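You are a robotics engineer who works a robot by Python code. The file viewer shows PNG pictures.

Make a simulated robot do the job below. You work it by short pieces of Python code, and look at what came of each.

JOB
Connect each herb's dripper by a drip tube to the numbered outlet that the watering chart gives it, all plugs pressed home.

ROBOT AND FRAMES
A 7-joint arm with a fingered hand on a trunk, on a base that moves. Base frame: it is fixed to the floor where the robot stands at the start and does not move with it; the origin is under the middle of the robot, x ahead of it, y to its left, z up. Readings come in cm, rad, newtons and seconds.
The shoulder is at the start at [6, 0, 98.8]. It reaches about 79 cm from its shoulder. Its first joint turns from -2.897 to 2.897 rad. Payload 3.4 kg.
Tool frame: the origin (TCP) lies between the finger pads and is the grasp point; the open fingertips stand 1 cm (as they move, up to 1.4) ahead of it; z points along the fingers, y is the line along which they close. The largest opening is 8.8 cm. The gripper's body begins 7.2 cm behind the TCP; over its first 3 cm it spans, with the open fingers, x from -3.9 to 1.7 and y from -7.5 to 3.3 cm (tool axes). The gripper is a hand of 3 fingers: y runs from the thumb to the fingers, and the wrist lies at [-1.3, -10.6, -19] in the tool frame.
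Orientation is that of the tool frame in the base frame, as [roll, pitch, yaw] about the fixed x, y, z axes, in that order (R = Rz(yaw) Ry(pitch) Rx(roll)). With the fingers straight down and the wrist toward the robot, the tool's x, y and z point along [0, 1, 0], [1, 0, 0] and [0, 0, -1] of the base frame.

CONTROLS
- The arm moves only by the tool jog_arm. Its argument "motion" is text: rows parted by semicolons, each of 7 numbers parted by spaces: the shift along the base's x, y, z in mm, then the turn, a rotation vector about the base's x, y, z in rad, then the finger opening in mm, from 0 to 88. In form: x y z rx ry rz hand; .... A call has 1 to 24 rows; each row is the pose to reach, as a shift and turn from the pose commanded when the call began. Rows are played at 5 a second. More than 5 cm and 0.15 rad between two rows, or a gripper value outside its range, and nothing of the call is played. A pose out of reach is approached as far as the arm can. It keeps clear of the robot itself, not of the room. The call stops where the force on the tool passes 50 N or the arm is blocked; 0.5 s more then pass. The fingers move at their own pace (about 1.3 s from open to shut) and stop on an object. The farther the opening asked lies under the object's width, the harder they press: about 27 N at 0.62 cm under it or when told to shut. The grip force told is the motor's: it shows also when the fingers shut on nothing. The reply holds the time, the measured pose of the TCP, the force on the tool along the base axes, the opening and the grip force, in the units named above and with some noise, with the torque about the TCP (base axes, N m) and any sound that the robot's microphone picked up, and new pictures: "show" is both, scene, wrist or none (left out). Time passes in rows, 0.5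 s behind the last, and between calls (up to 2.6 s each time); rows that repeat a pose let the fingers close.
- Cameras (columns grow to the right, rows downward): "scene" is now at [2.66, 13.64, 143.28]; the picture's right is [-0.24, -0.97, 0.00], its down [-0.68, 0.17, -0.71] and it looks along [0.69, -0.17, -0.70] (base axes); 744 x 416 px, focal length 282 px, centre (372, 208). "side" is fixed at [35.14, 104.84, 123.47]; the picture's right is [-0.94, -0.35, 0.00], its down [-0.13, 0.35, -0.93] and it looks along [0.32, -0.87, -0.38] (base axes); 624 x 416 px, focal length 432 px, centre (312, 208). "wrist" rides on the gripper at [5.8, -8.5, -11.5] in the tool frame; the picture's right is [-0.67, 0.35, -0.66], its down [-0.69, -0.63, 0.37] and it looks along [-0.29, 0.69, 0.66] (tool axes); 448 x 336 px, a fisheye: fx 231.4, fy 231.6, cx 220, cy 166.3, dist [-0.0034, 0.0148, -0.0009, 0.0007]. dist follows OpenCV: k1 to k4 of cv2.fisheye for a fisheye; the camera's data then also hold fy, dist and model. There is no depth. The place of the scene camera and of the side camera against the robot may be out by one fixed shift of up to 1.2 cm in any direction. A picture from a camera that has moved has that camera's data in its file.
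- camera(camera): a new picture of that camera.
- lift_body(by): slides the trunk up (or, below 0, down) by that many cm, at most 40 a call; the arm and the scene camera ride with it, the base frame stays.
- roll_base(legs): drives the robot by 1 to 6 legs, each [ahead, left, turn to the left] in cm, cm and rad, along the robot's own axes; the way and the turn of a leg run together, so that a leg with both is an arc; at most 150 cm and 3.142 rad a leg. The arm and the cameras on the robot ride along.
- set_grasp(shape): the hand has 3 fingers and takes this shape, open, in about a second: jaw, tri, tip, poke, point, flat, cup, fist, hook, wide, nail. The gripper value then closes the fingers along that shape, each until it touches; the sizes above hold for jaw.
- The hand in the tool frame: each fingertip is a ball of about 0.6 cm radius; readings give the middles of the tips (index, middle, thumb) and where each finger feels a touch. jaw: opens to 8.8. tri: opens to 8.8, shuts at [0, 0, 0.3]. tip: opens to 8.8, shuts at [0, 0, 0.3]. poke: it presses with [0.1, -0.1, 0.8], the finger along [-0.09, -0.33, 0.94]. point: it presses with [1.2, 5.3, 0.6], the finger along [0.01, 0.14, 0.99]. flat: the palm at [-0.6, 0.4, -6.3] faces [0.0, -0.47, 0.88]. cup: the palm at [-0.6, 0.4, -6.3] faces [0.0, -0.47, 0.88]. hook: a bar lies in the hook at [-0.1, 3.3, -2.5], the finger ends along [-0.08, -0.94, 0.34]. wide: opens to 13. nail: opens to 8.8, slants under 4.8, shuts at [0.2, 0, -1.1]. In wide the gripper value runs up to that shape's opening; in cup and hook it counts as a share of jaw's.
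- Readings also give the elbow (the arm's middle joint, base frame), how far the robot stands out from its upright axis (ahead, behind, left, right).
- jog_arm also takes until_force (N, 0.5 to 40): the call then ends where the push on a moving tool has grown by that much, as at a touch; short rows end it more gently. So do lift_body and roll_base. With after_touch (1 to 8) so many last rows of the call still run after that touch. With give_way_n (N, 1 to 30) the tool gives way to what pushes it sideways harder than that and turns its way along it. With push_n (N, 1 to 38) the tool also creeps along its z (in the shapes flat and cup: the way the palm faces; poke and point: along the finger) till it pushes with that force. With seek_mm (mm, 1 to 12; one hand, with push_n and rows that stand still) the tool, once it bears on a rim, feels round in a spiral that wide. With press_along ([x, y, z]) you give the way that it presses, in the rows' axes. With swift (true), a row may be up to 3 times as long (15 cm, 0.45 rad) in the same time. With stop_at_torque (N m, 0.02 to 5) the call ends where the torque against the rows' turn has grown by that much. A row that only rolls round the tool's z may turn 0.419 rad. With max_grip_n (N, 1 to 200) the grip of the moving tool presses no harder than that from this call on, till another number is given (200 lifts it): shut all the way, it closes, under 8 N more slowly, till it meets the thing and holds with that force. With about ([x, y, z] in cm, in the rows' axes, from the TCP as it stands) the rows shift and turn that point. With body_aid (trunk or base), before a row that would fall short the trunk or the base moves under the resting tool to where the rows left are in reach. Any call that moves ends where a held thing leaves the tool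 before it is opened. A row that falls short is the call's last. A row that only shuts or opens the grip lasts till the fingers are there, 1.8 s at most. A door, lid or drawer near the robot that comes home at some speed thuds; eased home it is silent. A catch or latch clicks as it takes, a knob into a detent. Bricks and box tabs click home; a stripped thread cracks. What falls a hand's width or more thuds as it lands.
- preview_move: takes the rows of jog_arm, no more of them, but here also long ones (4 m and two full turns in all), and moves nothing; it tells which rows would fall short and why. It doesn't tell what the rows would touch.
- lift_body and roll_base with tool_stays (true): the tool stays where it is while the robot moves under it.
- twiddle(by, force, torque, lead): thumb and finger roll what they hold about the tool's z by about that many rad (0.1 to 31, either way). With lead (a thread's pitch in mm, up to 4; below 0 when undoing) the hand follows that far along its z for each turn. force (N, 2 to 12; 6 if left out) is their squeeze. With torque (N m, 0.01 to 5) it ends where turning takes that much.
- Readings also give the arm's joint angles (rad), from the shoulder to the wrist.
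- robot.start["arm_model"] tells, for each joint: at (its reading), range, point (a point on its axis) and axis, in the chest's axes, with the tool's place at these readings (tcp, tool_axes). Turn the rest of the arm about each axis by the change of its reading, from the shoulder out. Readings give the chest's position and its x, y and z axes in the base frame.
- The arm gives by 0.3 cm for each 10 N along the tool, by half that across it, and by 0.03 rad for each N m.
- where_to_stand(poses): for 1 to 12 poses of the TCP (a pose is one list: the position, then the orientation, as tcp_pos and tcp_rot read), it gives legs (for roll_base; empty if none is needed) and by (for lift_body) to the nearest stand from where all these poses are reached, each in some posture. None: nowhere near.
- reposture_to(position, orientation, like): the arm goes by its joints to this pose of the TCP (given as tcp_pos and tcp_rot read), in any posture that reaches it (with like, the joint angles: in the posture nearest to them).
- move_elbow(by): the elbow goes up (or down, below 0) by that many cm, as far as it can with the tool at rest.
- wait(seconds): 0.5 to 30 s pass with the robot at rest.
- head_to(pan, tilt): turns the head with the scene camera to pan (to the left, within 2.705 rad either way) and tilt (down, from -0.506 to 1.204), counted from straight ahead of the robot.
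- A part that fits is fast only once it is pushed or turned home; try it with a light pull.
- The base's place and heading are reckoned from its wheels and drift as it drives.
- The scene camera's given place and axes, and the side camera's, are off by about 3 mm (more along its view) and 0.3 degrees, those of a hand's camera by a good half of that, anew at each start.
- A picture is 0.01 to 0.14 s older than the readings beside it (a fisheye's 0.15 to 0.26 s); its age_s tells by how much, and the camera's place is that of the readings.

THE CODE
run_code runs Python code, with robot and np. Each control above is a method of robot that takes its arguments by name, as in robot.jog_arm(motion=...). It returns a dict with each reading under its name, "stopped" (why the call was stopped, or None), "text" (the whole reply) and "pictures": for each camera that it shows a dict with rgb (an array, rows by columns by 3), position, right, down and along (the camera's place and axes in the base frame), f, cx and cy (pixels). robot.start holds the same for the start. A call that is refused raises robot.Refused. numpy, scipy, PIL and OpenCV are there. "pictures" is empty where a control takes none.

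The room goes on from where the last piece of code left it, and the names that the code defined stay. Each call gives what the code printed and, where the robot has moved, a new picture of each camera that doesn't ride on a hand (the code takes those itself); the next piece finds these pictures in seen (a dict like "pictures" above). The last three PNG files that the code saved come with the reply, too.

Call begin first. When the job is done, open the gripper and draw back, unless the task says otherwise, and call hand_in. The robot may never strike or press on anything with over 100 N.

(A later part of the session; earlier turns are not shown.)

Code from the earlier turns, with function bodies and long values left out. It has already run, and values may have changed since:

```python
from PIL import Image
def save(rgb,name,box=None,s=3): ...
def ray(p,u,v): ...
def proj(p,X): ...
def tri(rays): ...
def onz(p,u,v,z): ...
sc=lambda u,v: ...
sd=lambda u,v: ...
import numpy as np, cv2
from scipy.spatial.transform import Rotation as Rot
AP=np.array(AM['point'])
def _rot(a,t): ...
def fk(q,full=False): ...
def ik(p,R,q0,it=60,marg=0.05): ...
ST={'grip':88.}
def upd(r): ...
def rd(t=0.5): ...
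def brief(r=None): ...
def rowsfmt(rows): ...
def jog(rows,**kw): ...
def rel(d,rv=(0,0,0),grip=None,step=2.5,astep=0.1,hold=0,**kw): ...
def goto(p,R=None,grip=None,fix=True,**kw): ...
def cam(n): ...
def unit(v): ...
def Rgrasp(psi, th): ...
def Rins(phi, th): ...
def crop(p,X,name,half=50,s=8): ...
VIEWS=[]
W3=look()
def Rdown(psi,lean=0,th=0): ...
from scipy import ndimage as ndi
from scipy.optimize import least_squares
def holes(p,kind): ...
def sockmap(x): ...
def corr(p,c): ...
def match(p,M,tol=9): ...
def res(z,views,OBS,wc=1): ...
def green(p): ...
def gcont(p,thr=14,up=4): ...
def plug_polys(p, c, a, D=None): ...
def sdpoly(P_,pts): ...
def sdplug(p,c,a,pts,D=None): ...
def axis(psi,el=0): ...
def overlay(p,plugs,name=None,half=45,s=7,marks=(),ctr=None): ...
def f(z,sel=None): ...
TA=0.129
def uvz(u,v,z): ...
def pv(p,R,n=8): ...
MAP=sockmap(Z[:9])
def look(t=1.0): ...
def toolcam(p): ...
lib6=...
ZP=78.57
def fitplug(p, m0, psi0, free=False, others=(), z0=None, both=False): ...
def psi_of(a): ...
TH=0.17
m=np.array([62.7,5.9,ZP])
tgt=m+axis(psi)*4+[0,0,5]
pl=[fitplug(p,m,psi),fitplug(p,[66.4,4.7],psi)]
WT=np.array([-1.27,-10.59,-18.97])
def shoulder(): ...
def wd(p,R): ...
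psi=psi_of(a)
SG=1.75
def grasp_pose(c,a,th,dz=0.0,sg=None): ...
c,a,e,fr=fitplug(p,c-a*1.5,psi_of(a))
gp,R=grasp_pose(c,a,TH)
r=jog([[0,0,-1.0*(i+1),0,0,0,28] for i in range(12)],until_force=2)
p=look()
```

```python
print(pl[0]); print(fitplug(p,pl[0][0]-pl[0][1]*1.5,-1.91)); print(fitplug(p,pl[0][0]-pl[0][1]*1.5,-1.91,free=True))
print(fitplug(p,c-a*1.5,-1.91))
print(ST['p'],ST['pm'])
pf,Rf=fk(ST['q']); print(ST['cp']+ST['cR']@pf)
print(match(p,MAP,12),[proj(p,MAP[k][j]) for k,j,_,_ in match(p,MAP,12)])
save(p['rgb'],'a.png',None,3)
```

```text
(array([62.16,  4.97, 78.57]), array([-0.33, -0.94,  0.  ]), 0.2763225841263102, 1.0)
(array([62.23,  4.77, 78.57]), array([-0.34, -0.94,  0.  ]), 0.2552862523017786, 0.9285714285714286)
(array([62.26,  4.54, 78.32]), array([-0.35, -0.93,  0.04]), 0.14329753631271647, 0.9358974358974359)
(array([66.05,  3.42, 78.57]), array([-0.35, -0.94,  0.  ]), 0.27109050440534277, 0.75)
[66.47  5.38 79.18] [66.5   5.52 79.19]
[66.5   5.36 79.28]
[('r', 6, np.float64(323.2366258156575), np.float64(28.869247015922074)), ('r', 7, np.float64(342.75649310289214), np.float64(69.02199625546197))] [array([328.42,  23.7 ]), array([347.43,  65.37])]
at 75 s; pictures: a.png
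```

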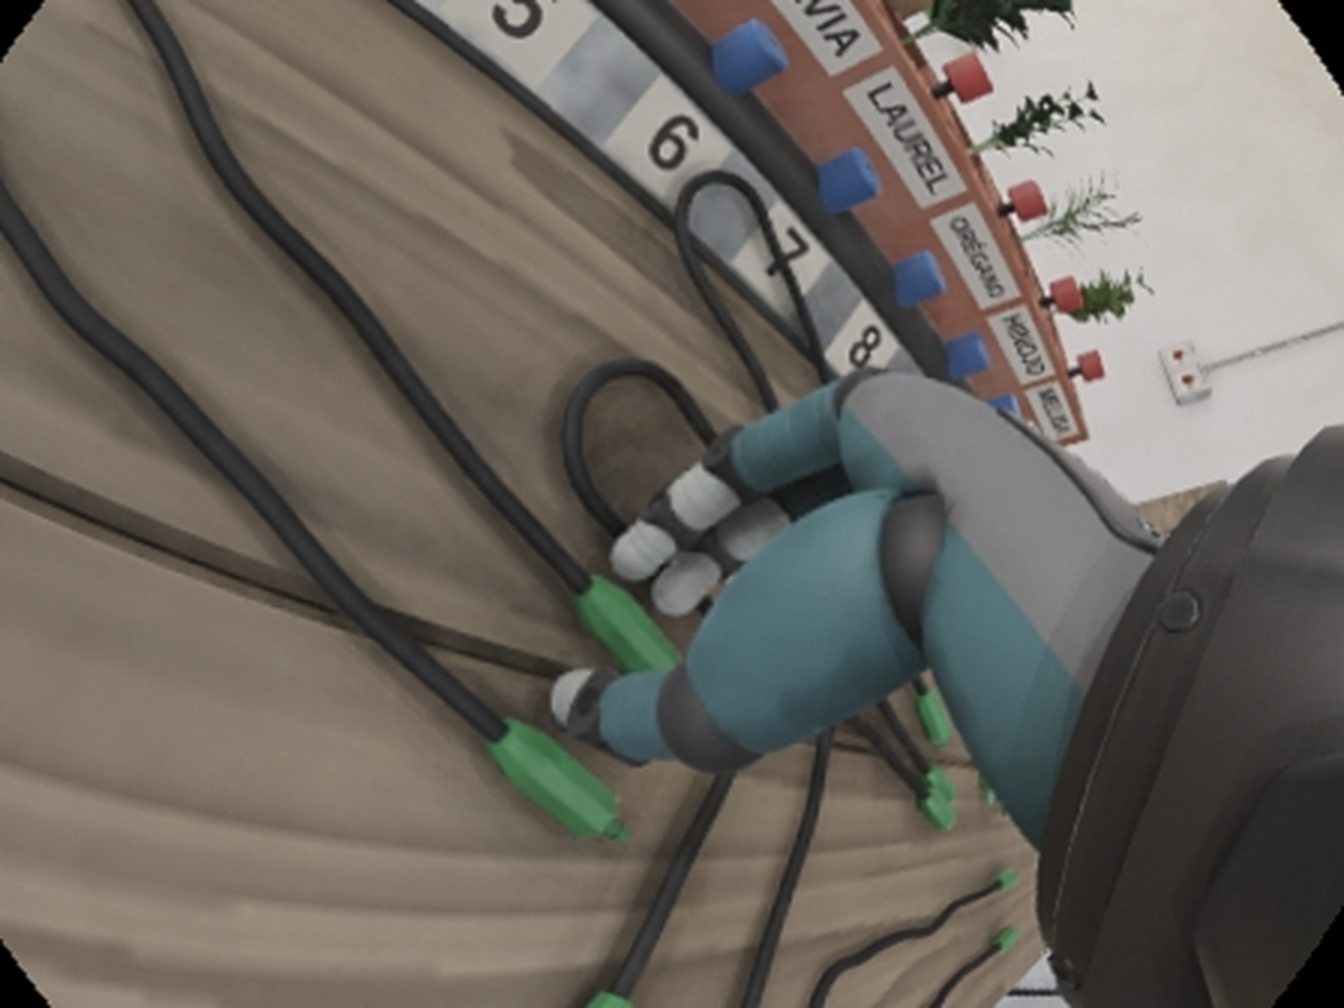

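```python
r=rel([0,0,0.3],grip=20,hold=2); p=look()
c,a,e,fr=fitplug(p,c-a*1.5,psi_of(a)); print(c,psi_of(a),e,fr)
gp,R=grasp_pose(c,a,TH)
r=goto(gp+[0,0,0.6],R); p=look(); print('err',ST['p']-gp)
c,a,e,fr=fitplug(p,c-a*1.5,psi_of(a)); print(c,psi_of(a),e,fr)
r=jog([[0,0,-0.7*(i+1),0,0,0,20] for i in range(16)],until_force=3); brief()
p=look(); print('err',ST['p']-gp,ST['r']['mean force'],p['tips'],ST['r']['text'])
c,a,e,fr=fitplug(p,c-a*1.5,psi_of(a)); print(c,psi_of(a),e,fr)
overlay(p,[(c,a)],'b.png',half=60)
```

```text
[65.91  3.48 78.57] -1.9126814190751824 0.3693913273138793 0.6814159292035398
err [-0.06 -0.11  0.6 ]
[65.89  3.43 78.57] -1.9254727961314846 0.3228815042371067 0.6929824561403509
{'stopped': "stopped in row 10: the force on the tool changed by as much as was asked; the commanded pose now lies on the row's line, as far along as the tool got", 'tcp_pos': [66.59, 5.28, 79.18], 'tcp_rot': [3.14, 0.166, 1.233], 'wrist_force': [0.9, -0.2, 2.3], 'moment': [-0.02, -0.03, 0.0], 'width': 2.1, 'grip_force': 0.1, 'joint angles': [0.12, 0.717, 0.223, 2.327, 0.944, -0.698, -0.557]} {'touch': [[0.85, 1.66, 1.01], None, None], "joints allow a turn about the tool's z of": [5.411, -4.363], 'stopped in row 10': "the force on the tool changed by as much as was asked; the commanded pose now lies on the row's line, as far along as the tool got"}
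err [-0.1  -0.04  0.14] [0.49, -0.41, 2.46] [[ 0.45  1.59  0.29]
 [-0.85  1.6   0.34]
 [-0.07 -1.65  0.22]] time_s: 82.4
tcp_pos: [66.57, 5.12, 79.04]
tcp_rot: [-3.142, 0.166, 1.233]
wrist_force: [0.8, 0.2, 1.2]
mean force: [0.49, -0.41, 2.46]
moment: [0.02, -0.04, 0.02]
width: 2.27
grip_force: 0.1
shape: jaw
fingertips: [[0.45, 1.59, 0.29], [-0.85, 1.6, 0.34], [-0.07, -1.65, 0.22]]
touch: [[0.79, 1.6, 1.04], -, -]
joint angles: [0.12, 0.719, 0.223, 2.325, 0.944, -0.698, -0.557]
elbow: [51.38, 5.0, 128.38]
trunk travel left (down, up): [-58.1, 0.9]
robot x, y, heading: [25.76, 3.56, 0.125]
stands out: [45.2, 27.7, 26.5, 26.1]
chest position: [25.57, 3.15, 110.8]
chest axes: [[0.9921, 0.1251, 0.0002], [-0.1251, 0.9921, -0.0005], [-0.0003, 0.0005, 1.0]]
head pan, tilt: [-0.098, 0.852]
[65.88  3.56 78.57] -1.9302539331824917 0.30402920686960433 0.7
at 82 s; pictures: scene, side, b.png
```

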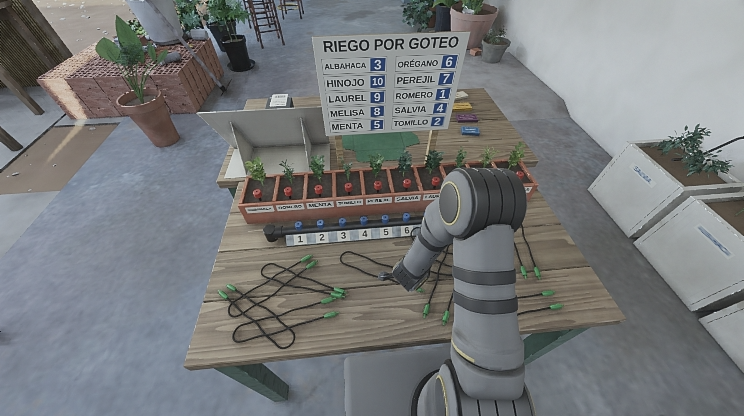

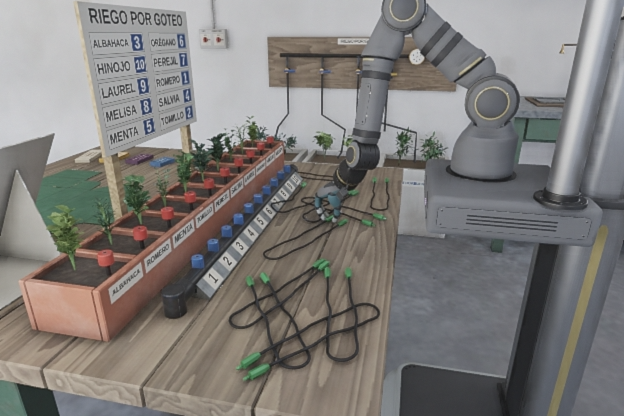

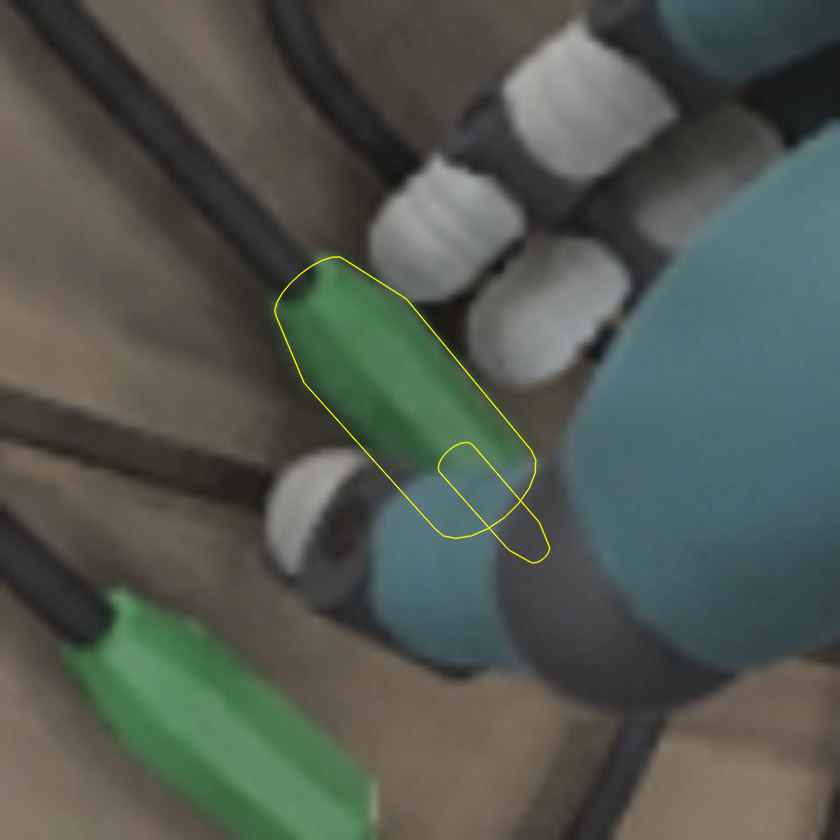

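```python
r=jog([[0,0,0.2,0,0,0,20],[0,0,0.2,0,0,0,0],[0,0,0.2,0,0,0,0],[0,0,0.2,0,0,0,0]]); brief()
p=look(0.5); i1=overlay(p,[(c,a)],half=50); print(p['tips'])
r=rel([0,0,5],step=1); p=look(); brief(); print(p['tips'])
tc=toolcam(p)
a_t=np.array([-np.cos(TH),0,np.sin(TH)]); c_t=np.array([0,-0.06,0.3])+a_t*SG+np.array([np.sin(TH),0,np.cos(TH)])*0.14
i2=overlay(tc,[(c_t,a_t)],half=50)
Image.fromarray(np.hstack([i1,i2])).save('a.png')
```

```text
{'stopped': None, 'tcp_pos': [66.59, 5.17, 79.1], 'tcp_rot': [-3.14, 0.166, 1.233], 'wrist_force': [0.4, 0.2, 2.8], 'moment': [0.04, -0.02, 0.03], 'width': 0.79, 'grip_force': 27.1, 'joint angles': [0.119, 0.717, 0.223, 2.323, 0.949, -0.695, -0.562]} {'mean force': [-0.25, 0.12, 2.22], 'touch': [[0.55, 0.61, 0.31], [-0.77, 0.57, 0.38], [0.02, -0.63, 0.36]], "joints allow a turn about the tool's z of": [5.411, -4.363]}
[[ 0.45  0.81  0.25]
 [-0.79  0.79  0.32]
 [ 0.01 -0.92  0.14]]
{'stopped': None, 'tcp_pos': [66.43, 5.19, 84.19], 'tcp_rot': [-3.14, 0.166, 1.233], 'wrist_force': [0.2, -0.2, 0.2], 'moment': [0.02, 0.0, 0.01], 'width': 0.68, 'grip_force': 27.2, 'joint angles': [0.099, 0.496, 0.216, 2.396, 1.136, -0.593, -0.735]} {'mean force': [0.15, -0.19, -0.29], 'touch': [[0.52, 0.59, 0.28], [-0.57, 0.42, 0.39], [0.1, -0.61, 0.28]]}
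[[ 0.45  0.81  0.25]
 [-0.56  0.69  0.32]
 [ 0.01 -0.92  0.14]]
at 87 s; pictures: scene, side, a.png
```

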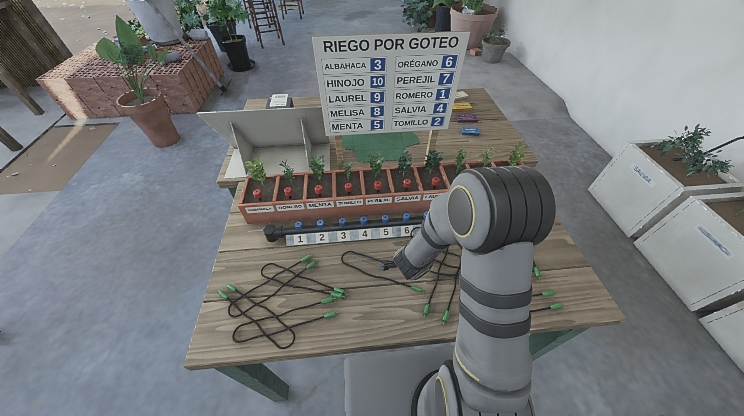

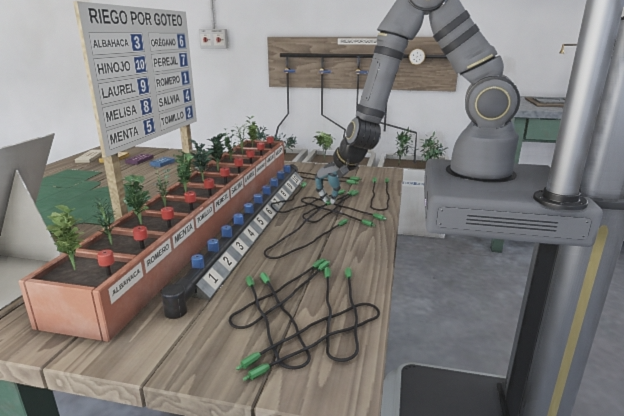

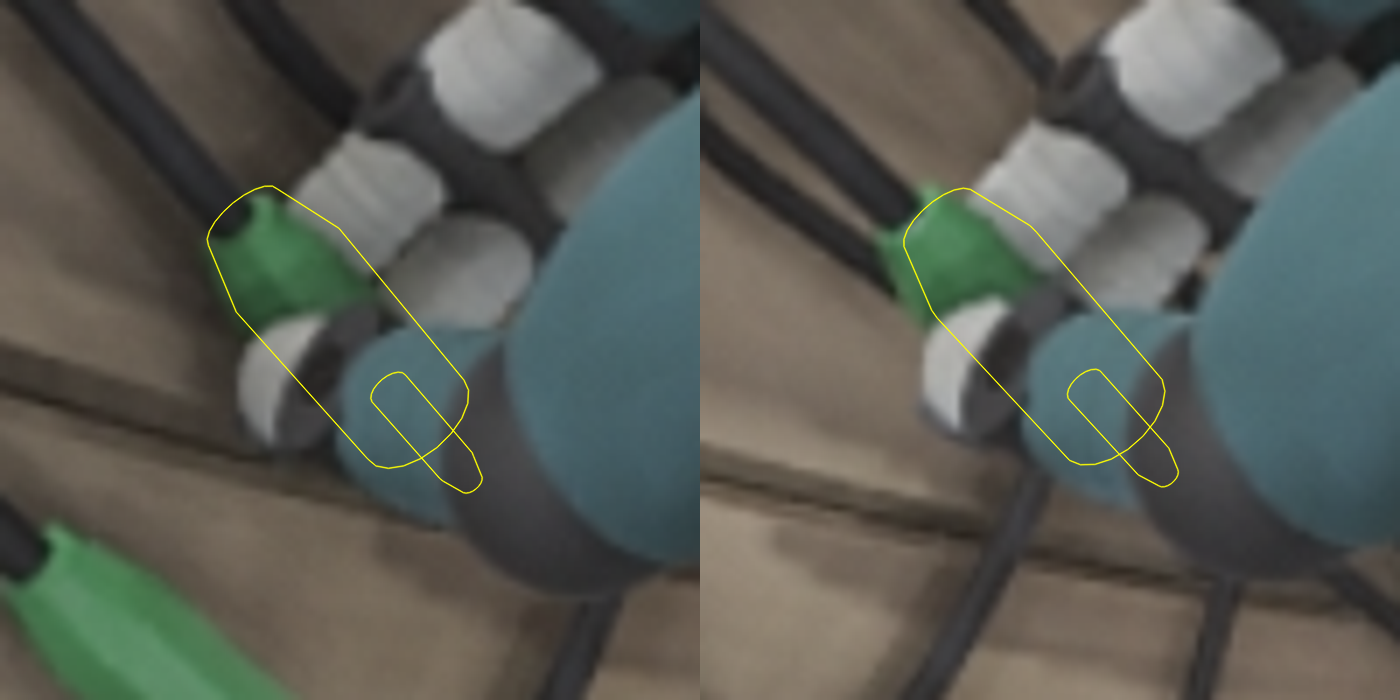

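```python
r=goto([70,7,92]); 
Ri=Rins(TA+0.35,TH)
print(pv([76,14,97],Ri))
r=goto([76,14,97],Ri,astep=0.08); p=look(); brief(); print(p['tips'])
i2=overlay(toolcam(p),[(c_t,a_t)],'a.png',half=60)
r=robot.head_to(pan=0.0,tilt=0.85)
SCp=r['pictures']['scene']; SDp=cam('side')
crop(SCp,ST['p'],'b.png',70,7); crop(SDp,ST['p'],'c.png',90,6)
```

```text
STOP stopped in row 4: the held thing left the tool; the commanded pose is now the measured one
every row is in reach
fingertips at the last pose, as now bent (base frame): [[76.5, 13.9, 97.5], [76.1, 14.0, 96.0], [75.9, 14.4, 97.0]]
STOP stopped in row 1: the held thing left the tool; the commanded pose is now the measured one
{'stopped': None, 'tcp_pos': [70.01, 7.0, 91.85], 'tcp_rot': [3.139, 0.166, 1.23], 'wrist_force': [0.2, 0.4, -0.5], 'moment': [0.02, 0.03, -0.01], 'width': 0.01, 'grip_force': 26.9, 'joint angles': [0.079, 0.281, 0.244, 2.29, 1.702, -0.541, -1.312]} {'mean force': [-0.01, 0.21, 0.01]}
[[ 0.49  0.05  0.24]
 [-1.02  0.03  0.22]
 [-0.1   0.32 -0.11]]
at 92 s; pictures: scene, side, a.png, b.png, c.png
```

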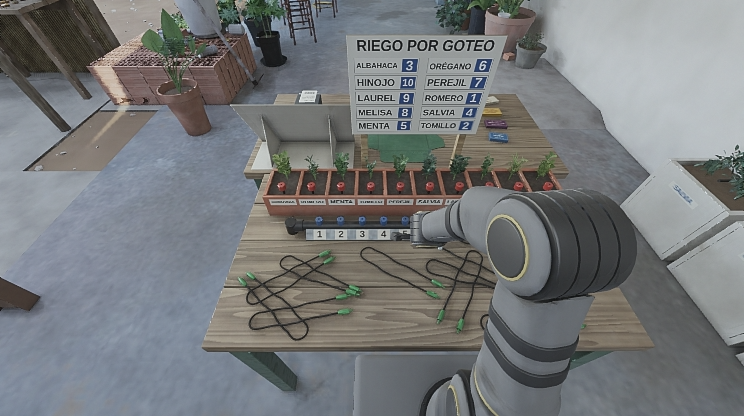

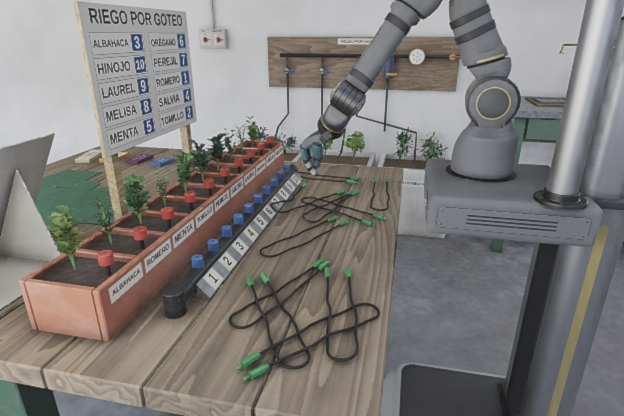

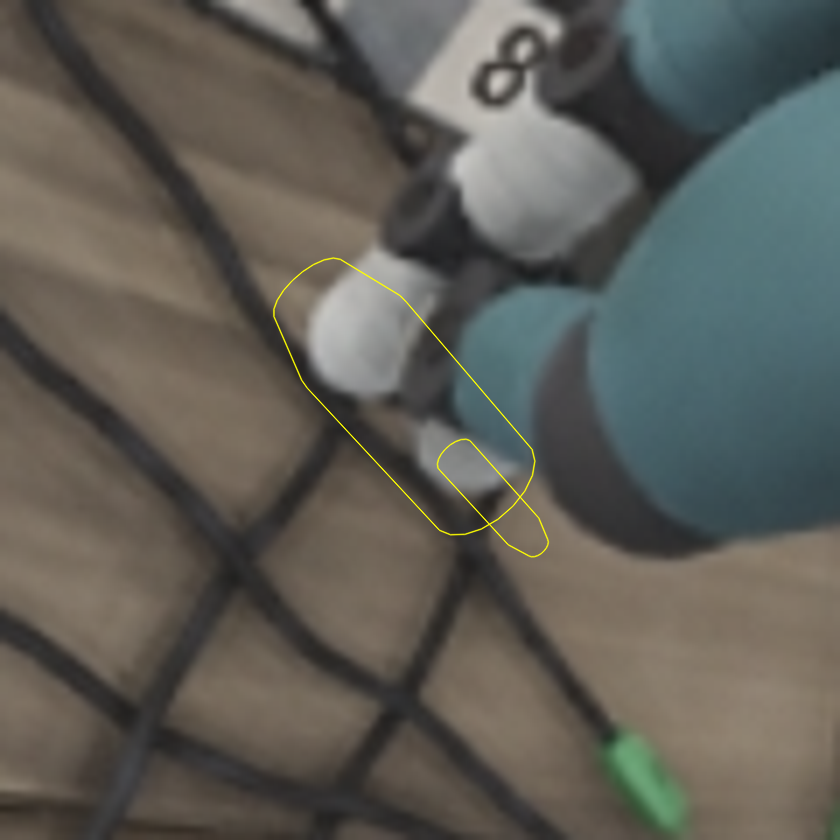

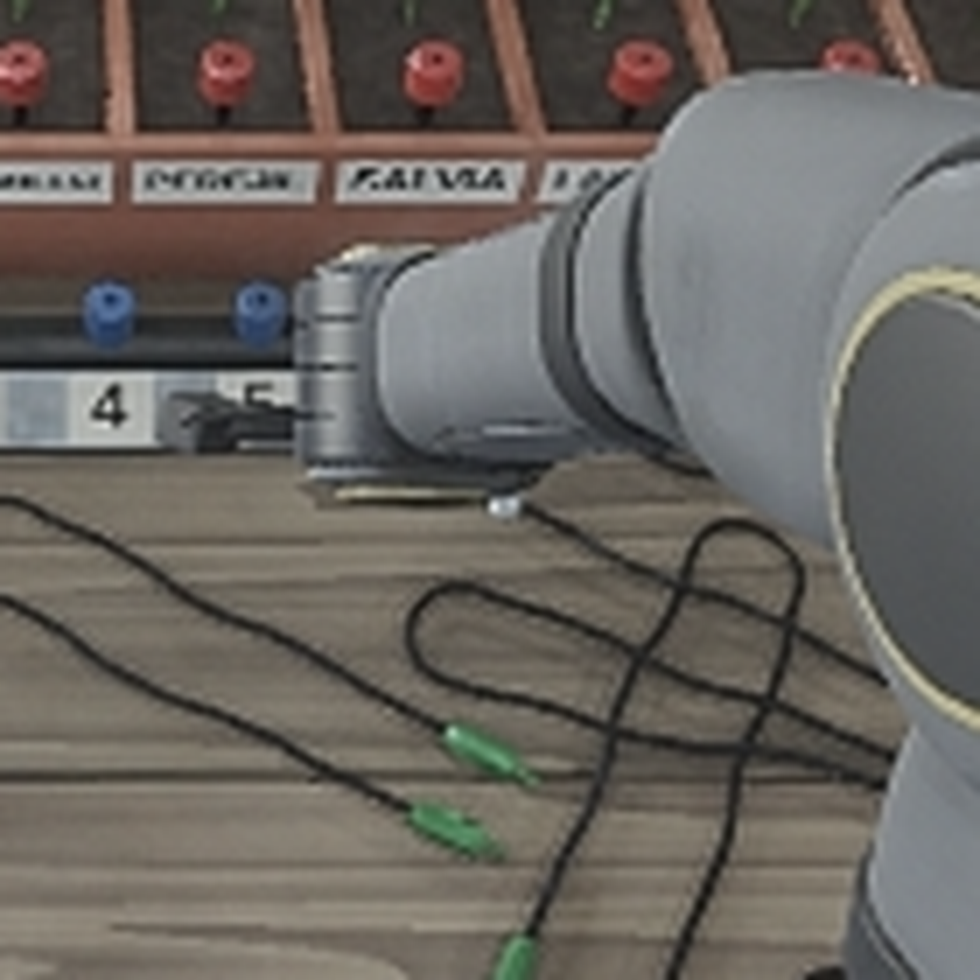

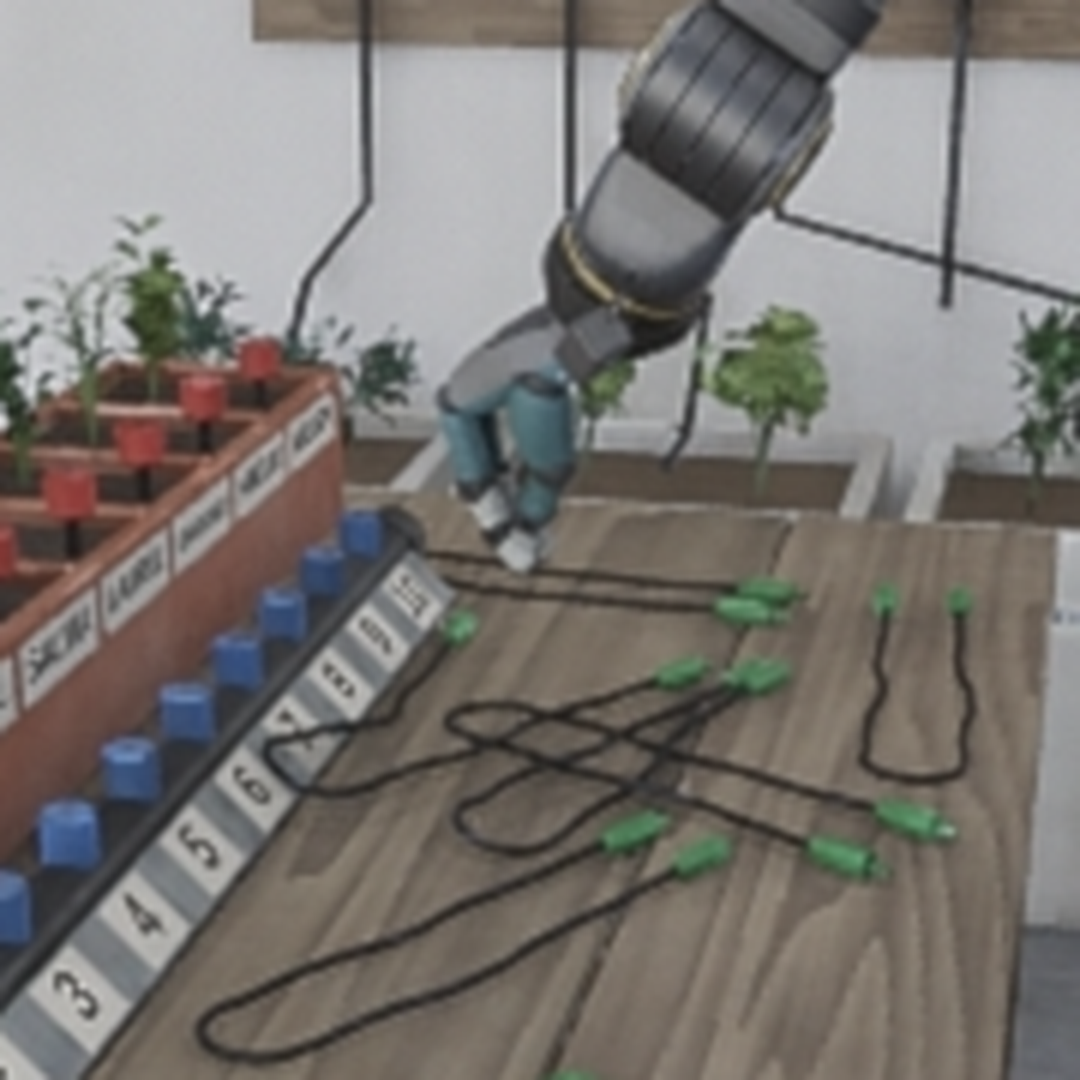

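```python
def stretch(rgb):
    x=np.asarray(rgb).astype(float); return np.clip((x-40)*1.9,0,255).astype(np.uint8)
save(stretch(W3['rgb']),'a.png',(45,95,145,180),12)
save(stretch(VIEWS[0]['rgb']),'b.png',(80,35,230,175),8)
```

```text
at 92 s; pictures: a.png, b.png
```

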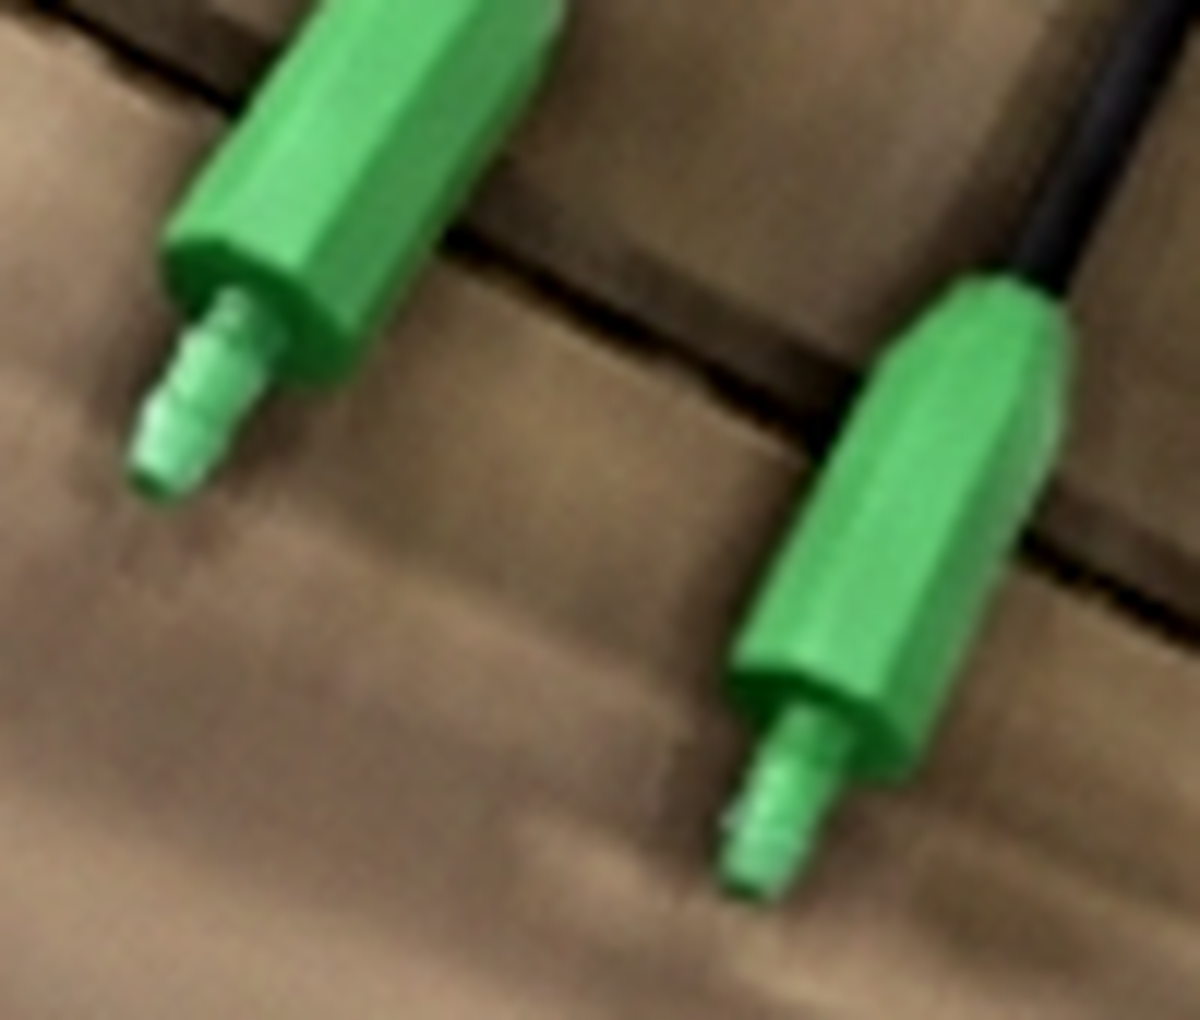

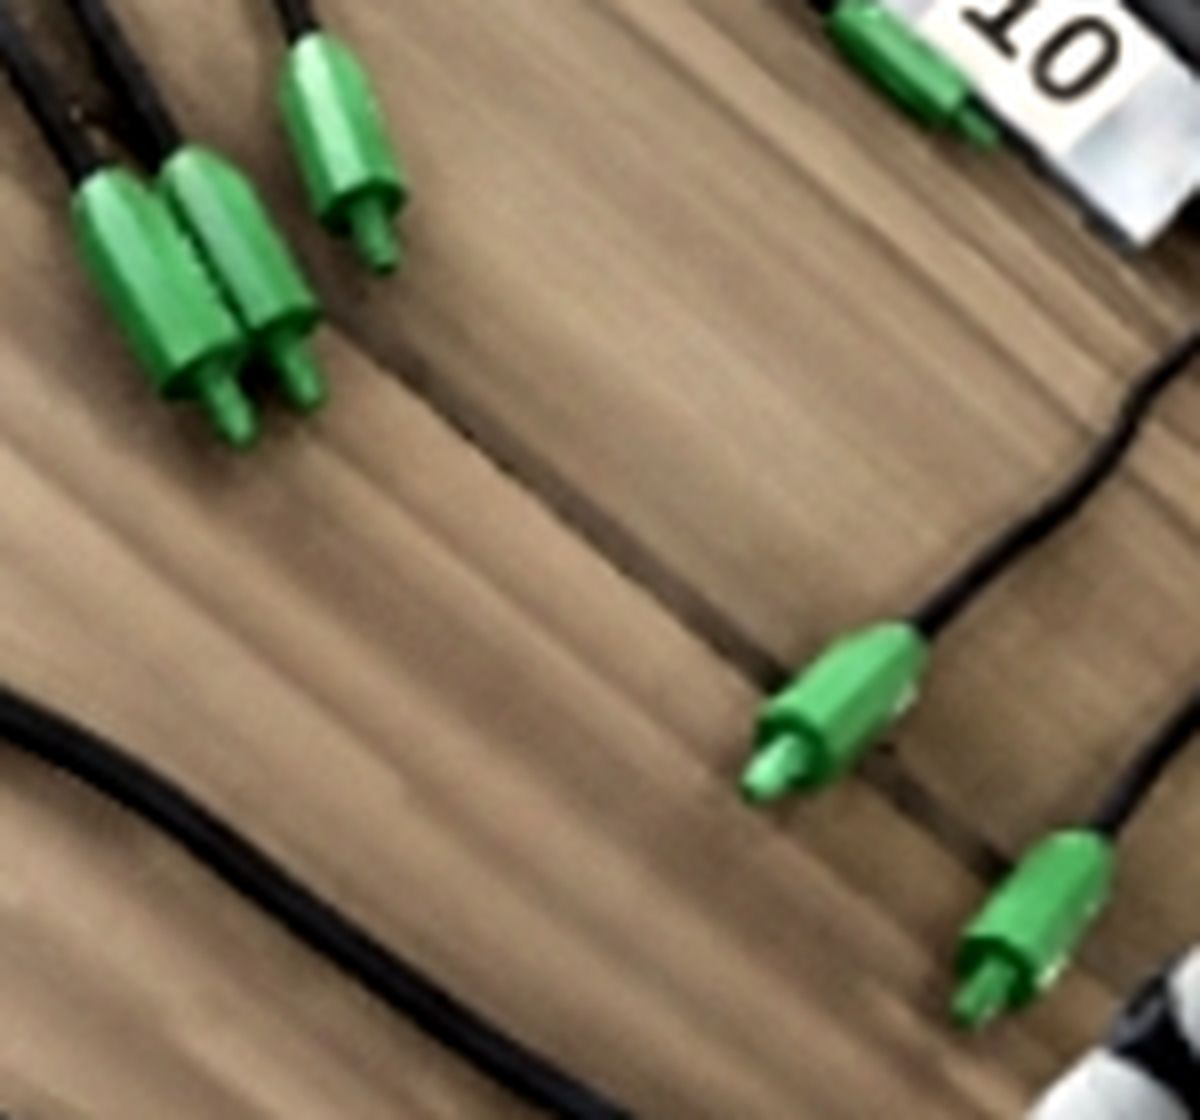

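```python
lib7=r'''
class Halt(Exception): pass
def RgB(psi,th):
    a=axis(psi); dn=np.array([0,0,-1.]); z=np.cos(th)*dn+np.sin(th)*a; x=np.cos(th)*a-np.sin(th)*dn
    return np.stack([x,np.cross(z,x),z],1)
def RiB(phi,th):
    h=axis(phi); up=np.array([0,0,1.]); z=np.cos(th)*h-np.sin(th)*up; x=-np.cos(th)*up-np.sin(th)*h
    return np.stack([x,np.cross(z,x),z],1)
def path_rows(wps,grip=None,step=2.5,astep=0.1):
    g=ST['grip'] if grip is None else grip; p0,R0=ST['p'],ST['R']; out=[]
    for p,R in wps:
        p=np.array(p,float); rv=Rot.from_matrix(R@R0.T).as_rotvec()
        n=int(max(1,np.ceil(np.linalg.norm(p-p0)/step),np.ceil(np.linalg.norm(rv)/astep)))
        for i in range(1,n+1): out.append((p0+(p-p0)*i/n,Rot.from_rotvec(rv*i/n).as_matrix()@R0))
        p0,R0=p,R
    return out,g
def torows(poses,p0,R0,g):
    rows=[];prev=np.zeros(3)
    for p,R in poses:
        rv=Rot.from_matrix(R@R0.T).as_rotvec(); n=np.linalg.norm(rv)
        if n>1e-6:
            alt=rv/n*(n-2*np.pi)
            if np.linalg.norm(alt-prev)<np.linalg.norm(rv-prev): rv=alt
        prev=rv; rows.append(list((p-p0)*10)+list(rv)+[g])
    return rows
def pvp(wps):
    for k in (1,1.5,2,3,5):
        poses,g=path_rows(wps,step=4*k,astep=0.2*k)
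        if len(poses)<=24: break
    return robot.preview_move(motion=rowsfmt(torows(poses,ST['p'],ST['R'],g)))['text'].split('fingertips at')[0].strip()
def go(wps,grip=None,step=2.5,astep=0.1,**kw):
    poses,g=path_rows(wps,grip,step,astep); p0,R0=ST['p'],ST['R']
    while poses:
        ch,poses=poses[:16],poses[16:]
        r=jog(torows(ch,p0,R0,g),**kw); p0,R0=ch[-1]
        if r['stopped']: brief(); raise Halt(r['stopped'])
        e=p0-ST['p']; er=Rot.from_matrix(R0@ST['R'].T).magnitude()
        if np.linalg.norm(e)>1.0 or er>0.06: brief(); raise Halt('short %s %.2f'%(e,er))
    return r
def go1(p,R=None,**kw): return go([(p,ST['R'] if R is None else R)],**kw)
'''
exec(lib7)
r=rel([0,0,2],grip=28); look()
for sg in (1,-1):
    wps=[([70,7,95],Rot.from_rotvec([0,0,sg*np.pi/2]).as_matrix()@Rgrasp(-1.92,0)),([67,5,90],RgB(-1.92,TH)),([66,5,79],RgB(-1.92,TH))]
    print(sg,pvp(wps))
    print(pvp(wps+[([67,5,92],RgB(-1.92,TH)),([72,12,95],RiB(TA-0.4,TH)),(MAP['b'][3]+[0,0,2],RiB(TA-0.4,TH))]))
```

```text
1 would fall short: row 6, 7, 8, 9, 10, 11, 12, 13, 14, 15, 16, 17, 18, 19 (row 6: joint 7 at its end (1 is at the shoulder); short by 0.1 cm and 0.105 rad; another posture of the arm reaches the last pose; with body_aid the robot looks for a place from which the rows are in reach)
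would fall short: row 3, 4, 5, 6, 7, 8, 9, 10, 11, 12, 13, 14, 15, 16, 17, 18 (row 3: joint 7 at its end (1 is at the shoulder); short by 0.1 cm and 0.105 rad; another posture of the arm reaches the last pose; with body_aid the robot looks for a place from which the rows are in reach)
-1 every row is in reach
would fall short: row 18 (row 18: joint 4 at its end (1 is at the shoulder); short by 1.5 cm and 0.716 rad; another posture of the arm reaches the last pose; with body_aid the robot looks for a place from which the rows are in reach)
at 94 s; pictures: scene, side
```

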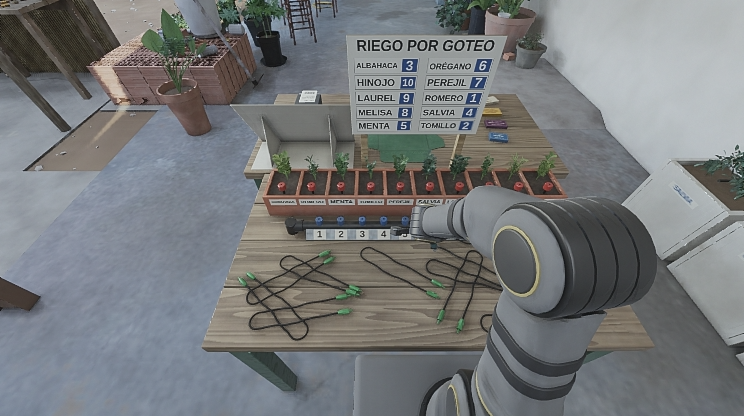

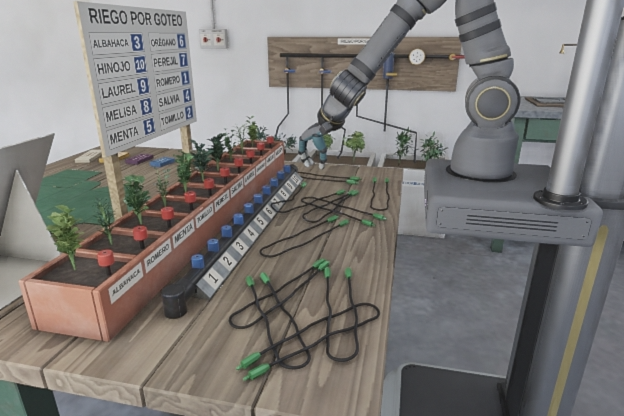

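```python
wps=[([68,6,96],Rot.from_rotvec([0,0,-np.pi/2]).as_matrix()@Rgrasp(-1.92,0)),([66,6,92],RgB(-1.92,TH))]
r=go(wps); brief(); print(r['elbow'])
r=go1([66.5,6,85]); p=look(); brief()
pl=[fitplug(p,[62.7,6.3],-1.92),fitplug(p,[66.4,5],-1.92)]
for q in pl: print(q,psi_of(q[1]))
overlay(p,[q[:2] for q in pl],'a.png',half=80,s=6)
```

```text
{'stopped': None, 'tcp_pos': [66.12, 6.0, 92.03], 'tcp_rot': [3.14, -0.171, -1.915], 'wrist_force': [0.1, 0.0, -0.6], 'moment': [0.01, 0.0, -0.04], 'width': 2.83, 'grip_force': 0.1, 'joint angles': [0.6, 0.887, 0.745, 1.529, 2.815, -1.576, 0.764]} {"joints allow a turn about the tool's z of": [2.269, -3.84]}
[52.14, -3.8, 125.15]
{'stopped': None, 'tcp_pos': [66.44, 5.92, 85.15], 'tcp_rot': [3.14, -0.171, -1.915], 'wrist_force': [0.2, -0.1, -0.3], 'moment': [0.02, 0.02, -0.01], 'width': 2.83, 'grip_force': 0.1, 'joint angles': [0.651, 1.152, 0.848, 1.473, 2.588, -1.513, 0.862]} {'mean force': [0.23, 0.01, 0.09]}
(array([62.11,  4.88, 78.57]), array([-0.32, -0.95,  0.  ]), 0.3955685892673701, 0.9357798165137615) -1.8965143984906765
(array([65.51,  3.45, 78.57]), array([-0.45, -0.89,  0.  ]), 0.2667351357409587, 1.0) -2.0367425109304844
at 104 s; pictures: scene, side, a.png
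```

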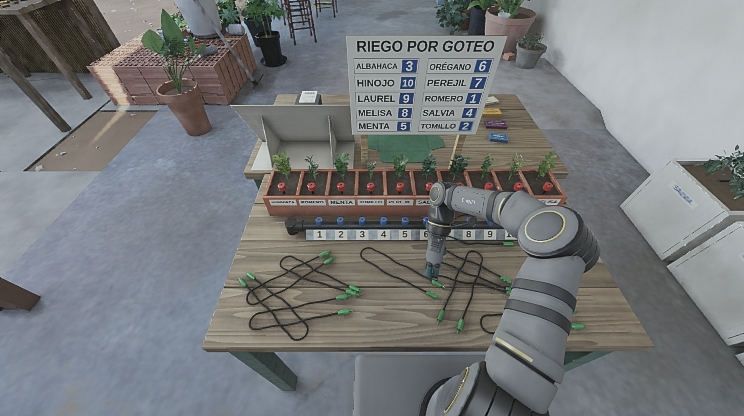

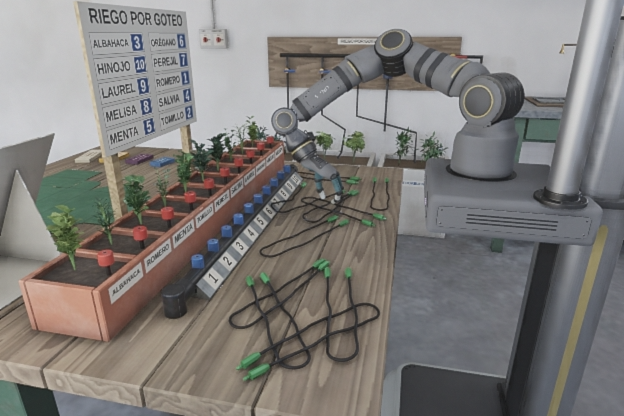

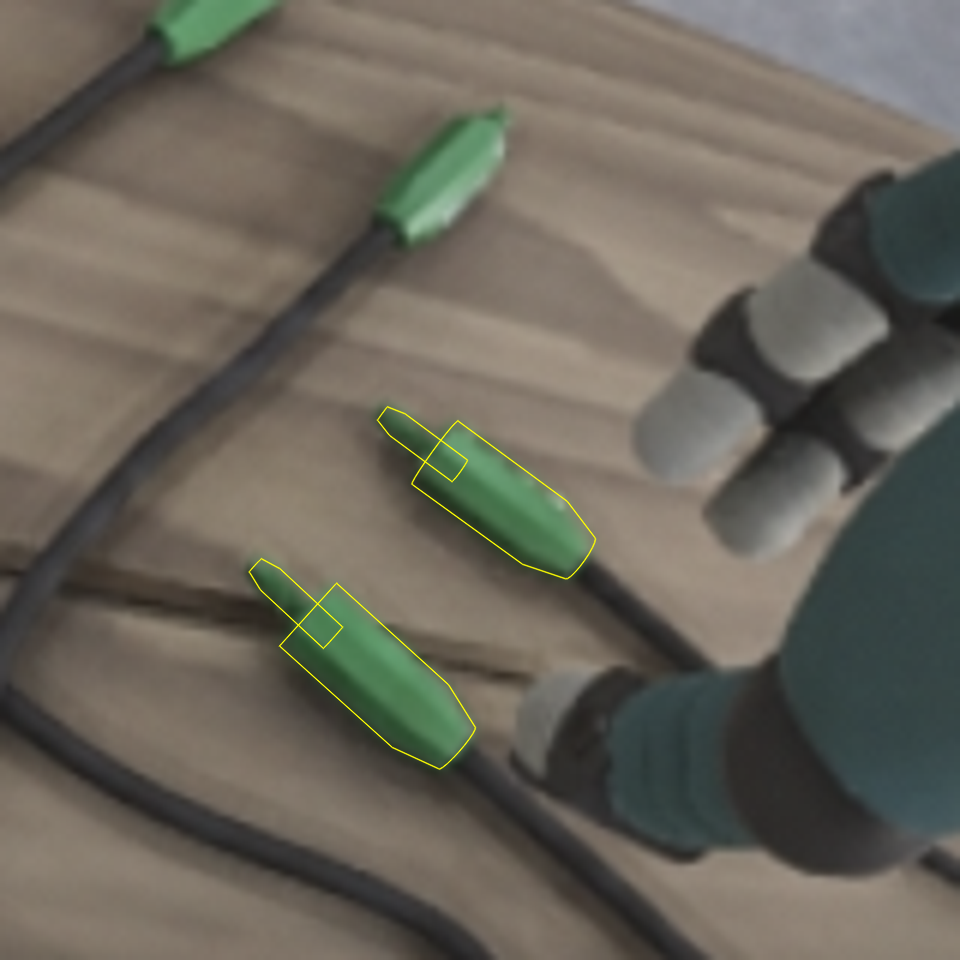

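```python
lib8=r'''
def gposeB(c,a,th,sg=1.3):
    R=RgB(psi_of(a),th); g=c-unit(a)*sg
    return g-R@np.array([0,-0.06,0.3]),R
def descend(n=18,st=0.7,F=3):
    r=jog([[0,0,-st*(i+1),0,0,0,ST['grip']] for i in range(n)],until_force=F); return r
def fit_inhand(p,c0,a0,show=None,ywt=1.0):
    tc=toolcam(p); cont=gcont(p)
    uv=proj(tc,c0); cont=cont[np.linalg.norm(cont-uv,axis=1)<35]
    # keep only the outline ahead of the fingers
    x0=np.r_[c0,np.arctan2(a0[1],a0[0]),np.arcsin(a0[2])]; x=x0.copy()
    for it in range(3):
        c,a=x[:3],axis(x[3],x[4]); u1=proj(tc,c); u2=proj(tc,c+a); d=(u2-u1); L=np.linalg.norm(d)
        s_=(cont-u1)@d/L**2; cs=cont[s_>-0.75]
        if len(cs)<10: return None
        def f(x):
            c,a=x[:3],axis(x[3],x[4]); g=c-a*1.3
            return np.r_[sdplug(tc,c,a,cs),(g[1]+0.06)/0.05*3*ywt,x[3]/0.05*3*ywt]
        s=least_squares(f,x,loss='cauchy',f_scale=[3,1,0.6][it]); x=s.x
    c,a=x[:3],axis(x[3],x[4])
    return c,a,float(np.median(np.abs(s.fun[:-2]))),len(cs)
'''
exec(lib8)
c,a=pl[1][:2]
gp,R=gposeB(c,a,TH)
r=go1(gp+[0,0,2.5],R,grip=22); p=look(); c,a,e,fr=fitplug(p,c-a*1.5,psi_of(a)); print(c,psi_of(a),e,fr)
gp,R=gposeB(c,a,TH)
r=go1(gp+[0,0,0.9],R); p=look(); c,a,e,fr=fitplug(p,c-a*1.5,psi_of(a)); print(c,psi_of(a),e,fr)
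gp,R=gposeB(c,a,TH); print('err',ST['p']-gp)
r=go1(gp+[0,0,0.7],R); r=descend(); brief(); p=look(0.5); print('err',ST['p']-gp,ST['r']['mean force'])
c,a,e,fr=fitplug(p,c-a*1.5,psi_of(a)); print(c,psi_of(a),e,fr); ims=[overlay(p,[(c,a)],half=40,s=5)]
c_t=(c-p['tp'])@p['tR']; a_t=a@p['tR']; print('tool',c_t,a_t)
r=jog([[0,0,0,0,0,0,0]]*4,max_grip_n=10); brief()
def mon(t=1.0):
    p=look(t); h=fit_inhand(p,c_t,a_t); r=ST['r']
    print(r['time_s'],r['width'],r['grip_force'],p['tips'].tolist(),r.get('touch'),h)
    ims.append(overlay(toolcam(p),[h[:2] if h else (c_t,a_t)],half=40,s=5,ctr=np.array([0.8,0,0.3])))
    return h
mon(0.5)
r=rel([0,0,1.5],step=0.5); mon(0.5); mon(3); mon(5); mon(5)
Image.fromarray(np.vstack([np.hstack(ims[:3]),np.hstack(ims[3:6])])).save('a.png')
```

```text
[65.39  3.49 78.57] -2.0448400476888313 0.3538339110074526 0.7606837606837606
[65.47  3.46 78.57] -2.046819487892507 0.3920531331210284 0.6619718309859155
err [-0.1   0.04  0.93]
{'stopped': "stopped in row 12: the force on the tool changed by as much as was asked; the commanded pose now lies on the row's line, as far along as the tool got", 'tcp_pos': [66.12, 4.78, 78.99], 'tcp_rot': [3.135, -0.167, -2.044], 'wrist_force': [0.3, -1.1, 2.3], 'moment': [0.03, -0.02, -0.02], 'width': 2.16, 'grip_force': 0.0, 'joint angles': [0.7, 1.318, 0.829, 1.421, 2.515, -1.417, 0.918]} {'touch': [None, [-1.34, 1.34, 0.97], None], "joints allow a turn about the tool's z of": [2.269, -6.283], 'stopped in row 12': "the force on the tool changed by as much as was asked; the commanded pose now lies on the row's line, as far along as the tool got"}
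err [-0.    0.07  0.26] [0.99, -0.7, 3.05]
[65.51  3.66 78.57] -2.0338711420384077 0.5038505454167329 0.7814569536423841
tool [ 1.11 -0.04  0.75] [ 0.99 -0.01  0.16]
{'stopped': None, 'tcp_pos': [65.95, 4.74, 79.22], 'tcp_rot': [3.136, -0.165, -2.045], 'wrist_force': [-0.1, 0.5, 3.1], 'moment': [0.02, -0.01, -0.02], 'width': 0.77, 'grip_force': 10.4, 'joint angles': [0.702, 1.316, 0.829, 1.421, 2.515, -1.417, 0.916]} {'mean force': [-0.43, 0.52, 3.28], 'touch': [[0.41, 0.64, 0.51], [-0.91, 0.63, 0.48], [-0.01, -0.59, 0.43]], "joints allow a turn about the tool's z of": [2.269, -6.283]}
113.7 0.73 9.9 [[0.47, 0.84, 0.27], [-0.95, 0.96, 0.29], [0.04, -1.04, 0.21]] [[0.38, 0.6, 0.43], [-1.01, 0.62, 0.59], [0.1, -0.54, 0.42]] (array([ 1.08, -0.05,  0.71]), array([0.98, 0.01, 0.2 ]), 0.48722091642930476, 89)
115.3 0.73 9.5 [[0.47, 0.84, 0.27], [-0.95, 0.96, 0.29], [0.04, -1.04, 0.21]] [[0.45, 0.47, 0.46], [-0.91, 0.56, 0.29], [0.03, -0.57, 0.38]] (array([ 1.14, -0.05,  0.65]), array([0.95, 0.01, 0.3 ]), 3.485891171957963, 150)
118.3 0.8 10.1 [[0.47, 0.82, 0.33], [-0.95, 0.96, 0.29], [0.04, -1.04, 0.21]] [[0.46, 0.45, 0.38], [-0.89, 0.59, 0.42], [-0.03, -0.58, 0.4]] (array([ 1.14, -0.05,  0.68]), array([0.95, 0.  , 0.31]), 2.468856799436246, 146)
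123.3 0.78 10.4 [[0.47, 0.82, 0.33], [-0.89, 0.96, 0.3], [0.04, -1.04, 0.21]] [[0.46, 0.44, 0.39], [-0.88, 0.51, 0.36], [0.01, -0.58, 0.4]] (array([ 1.19, -0.05,  0.69]), array([0.97, 0.  , 0.25]), 2.2128753700319317, 144)
128.3 0.74 9.8 [[0.5, 0.84, 0.31], [-0.89, 0.96, 0.3], [0.04, -1.04, 0.21]] [[0.42, 0.52, 0.42], [-0.91, 0.56, 0.36], [0.02, -0.57, 0.35]] (array([1.12, 0.07, 0.87]), array([0.95, 0.1 , 0.28]), 2.8551944329210004, 151)
at 128 s; pictures: scene, side, a.png
```

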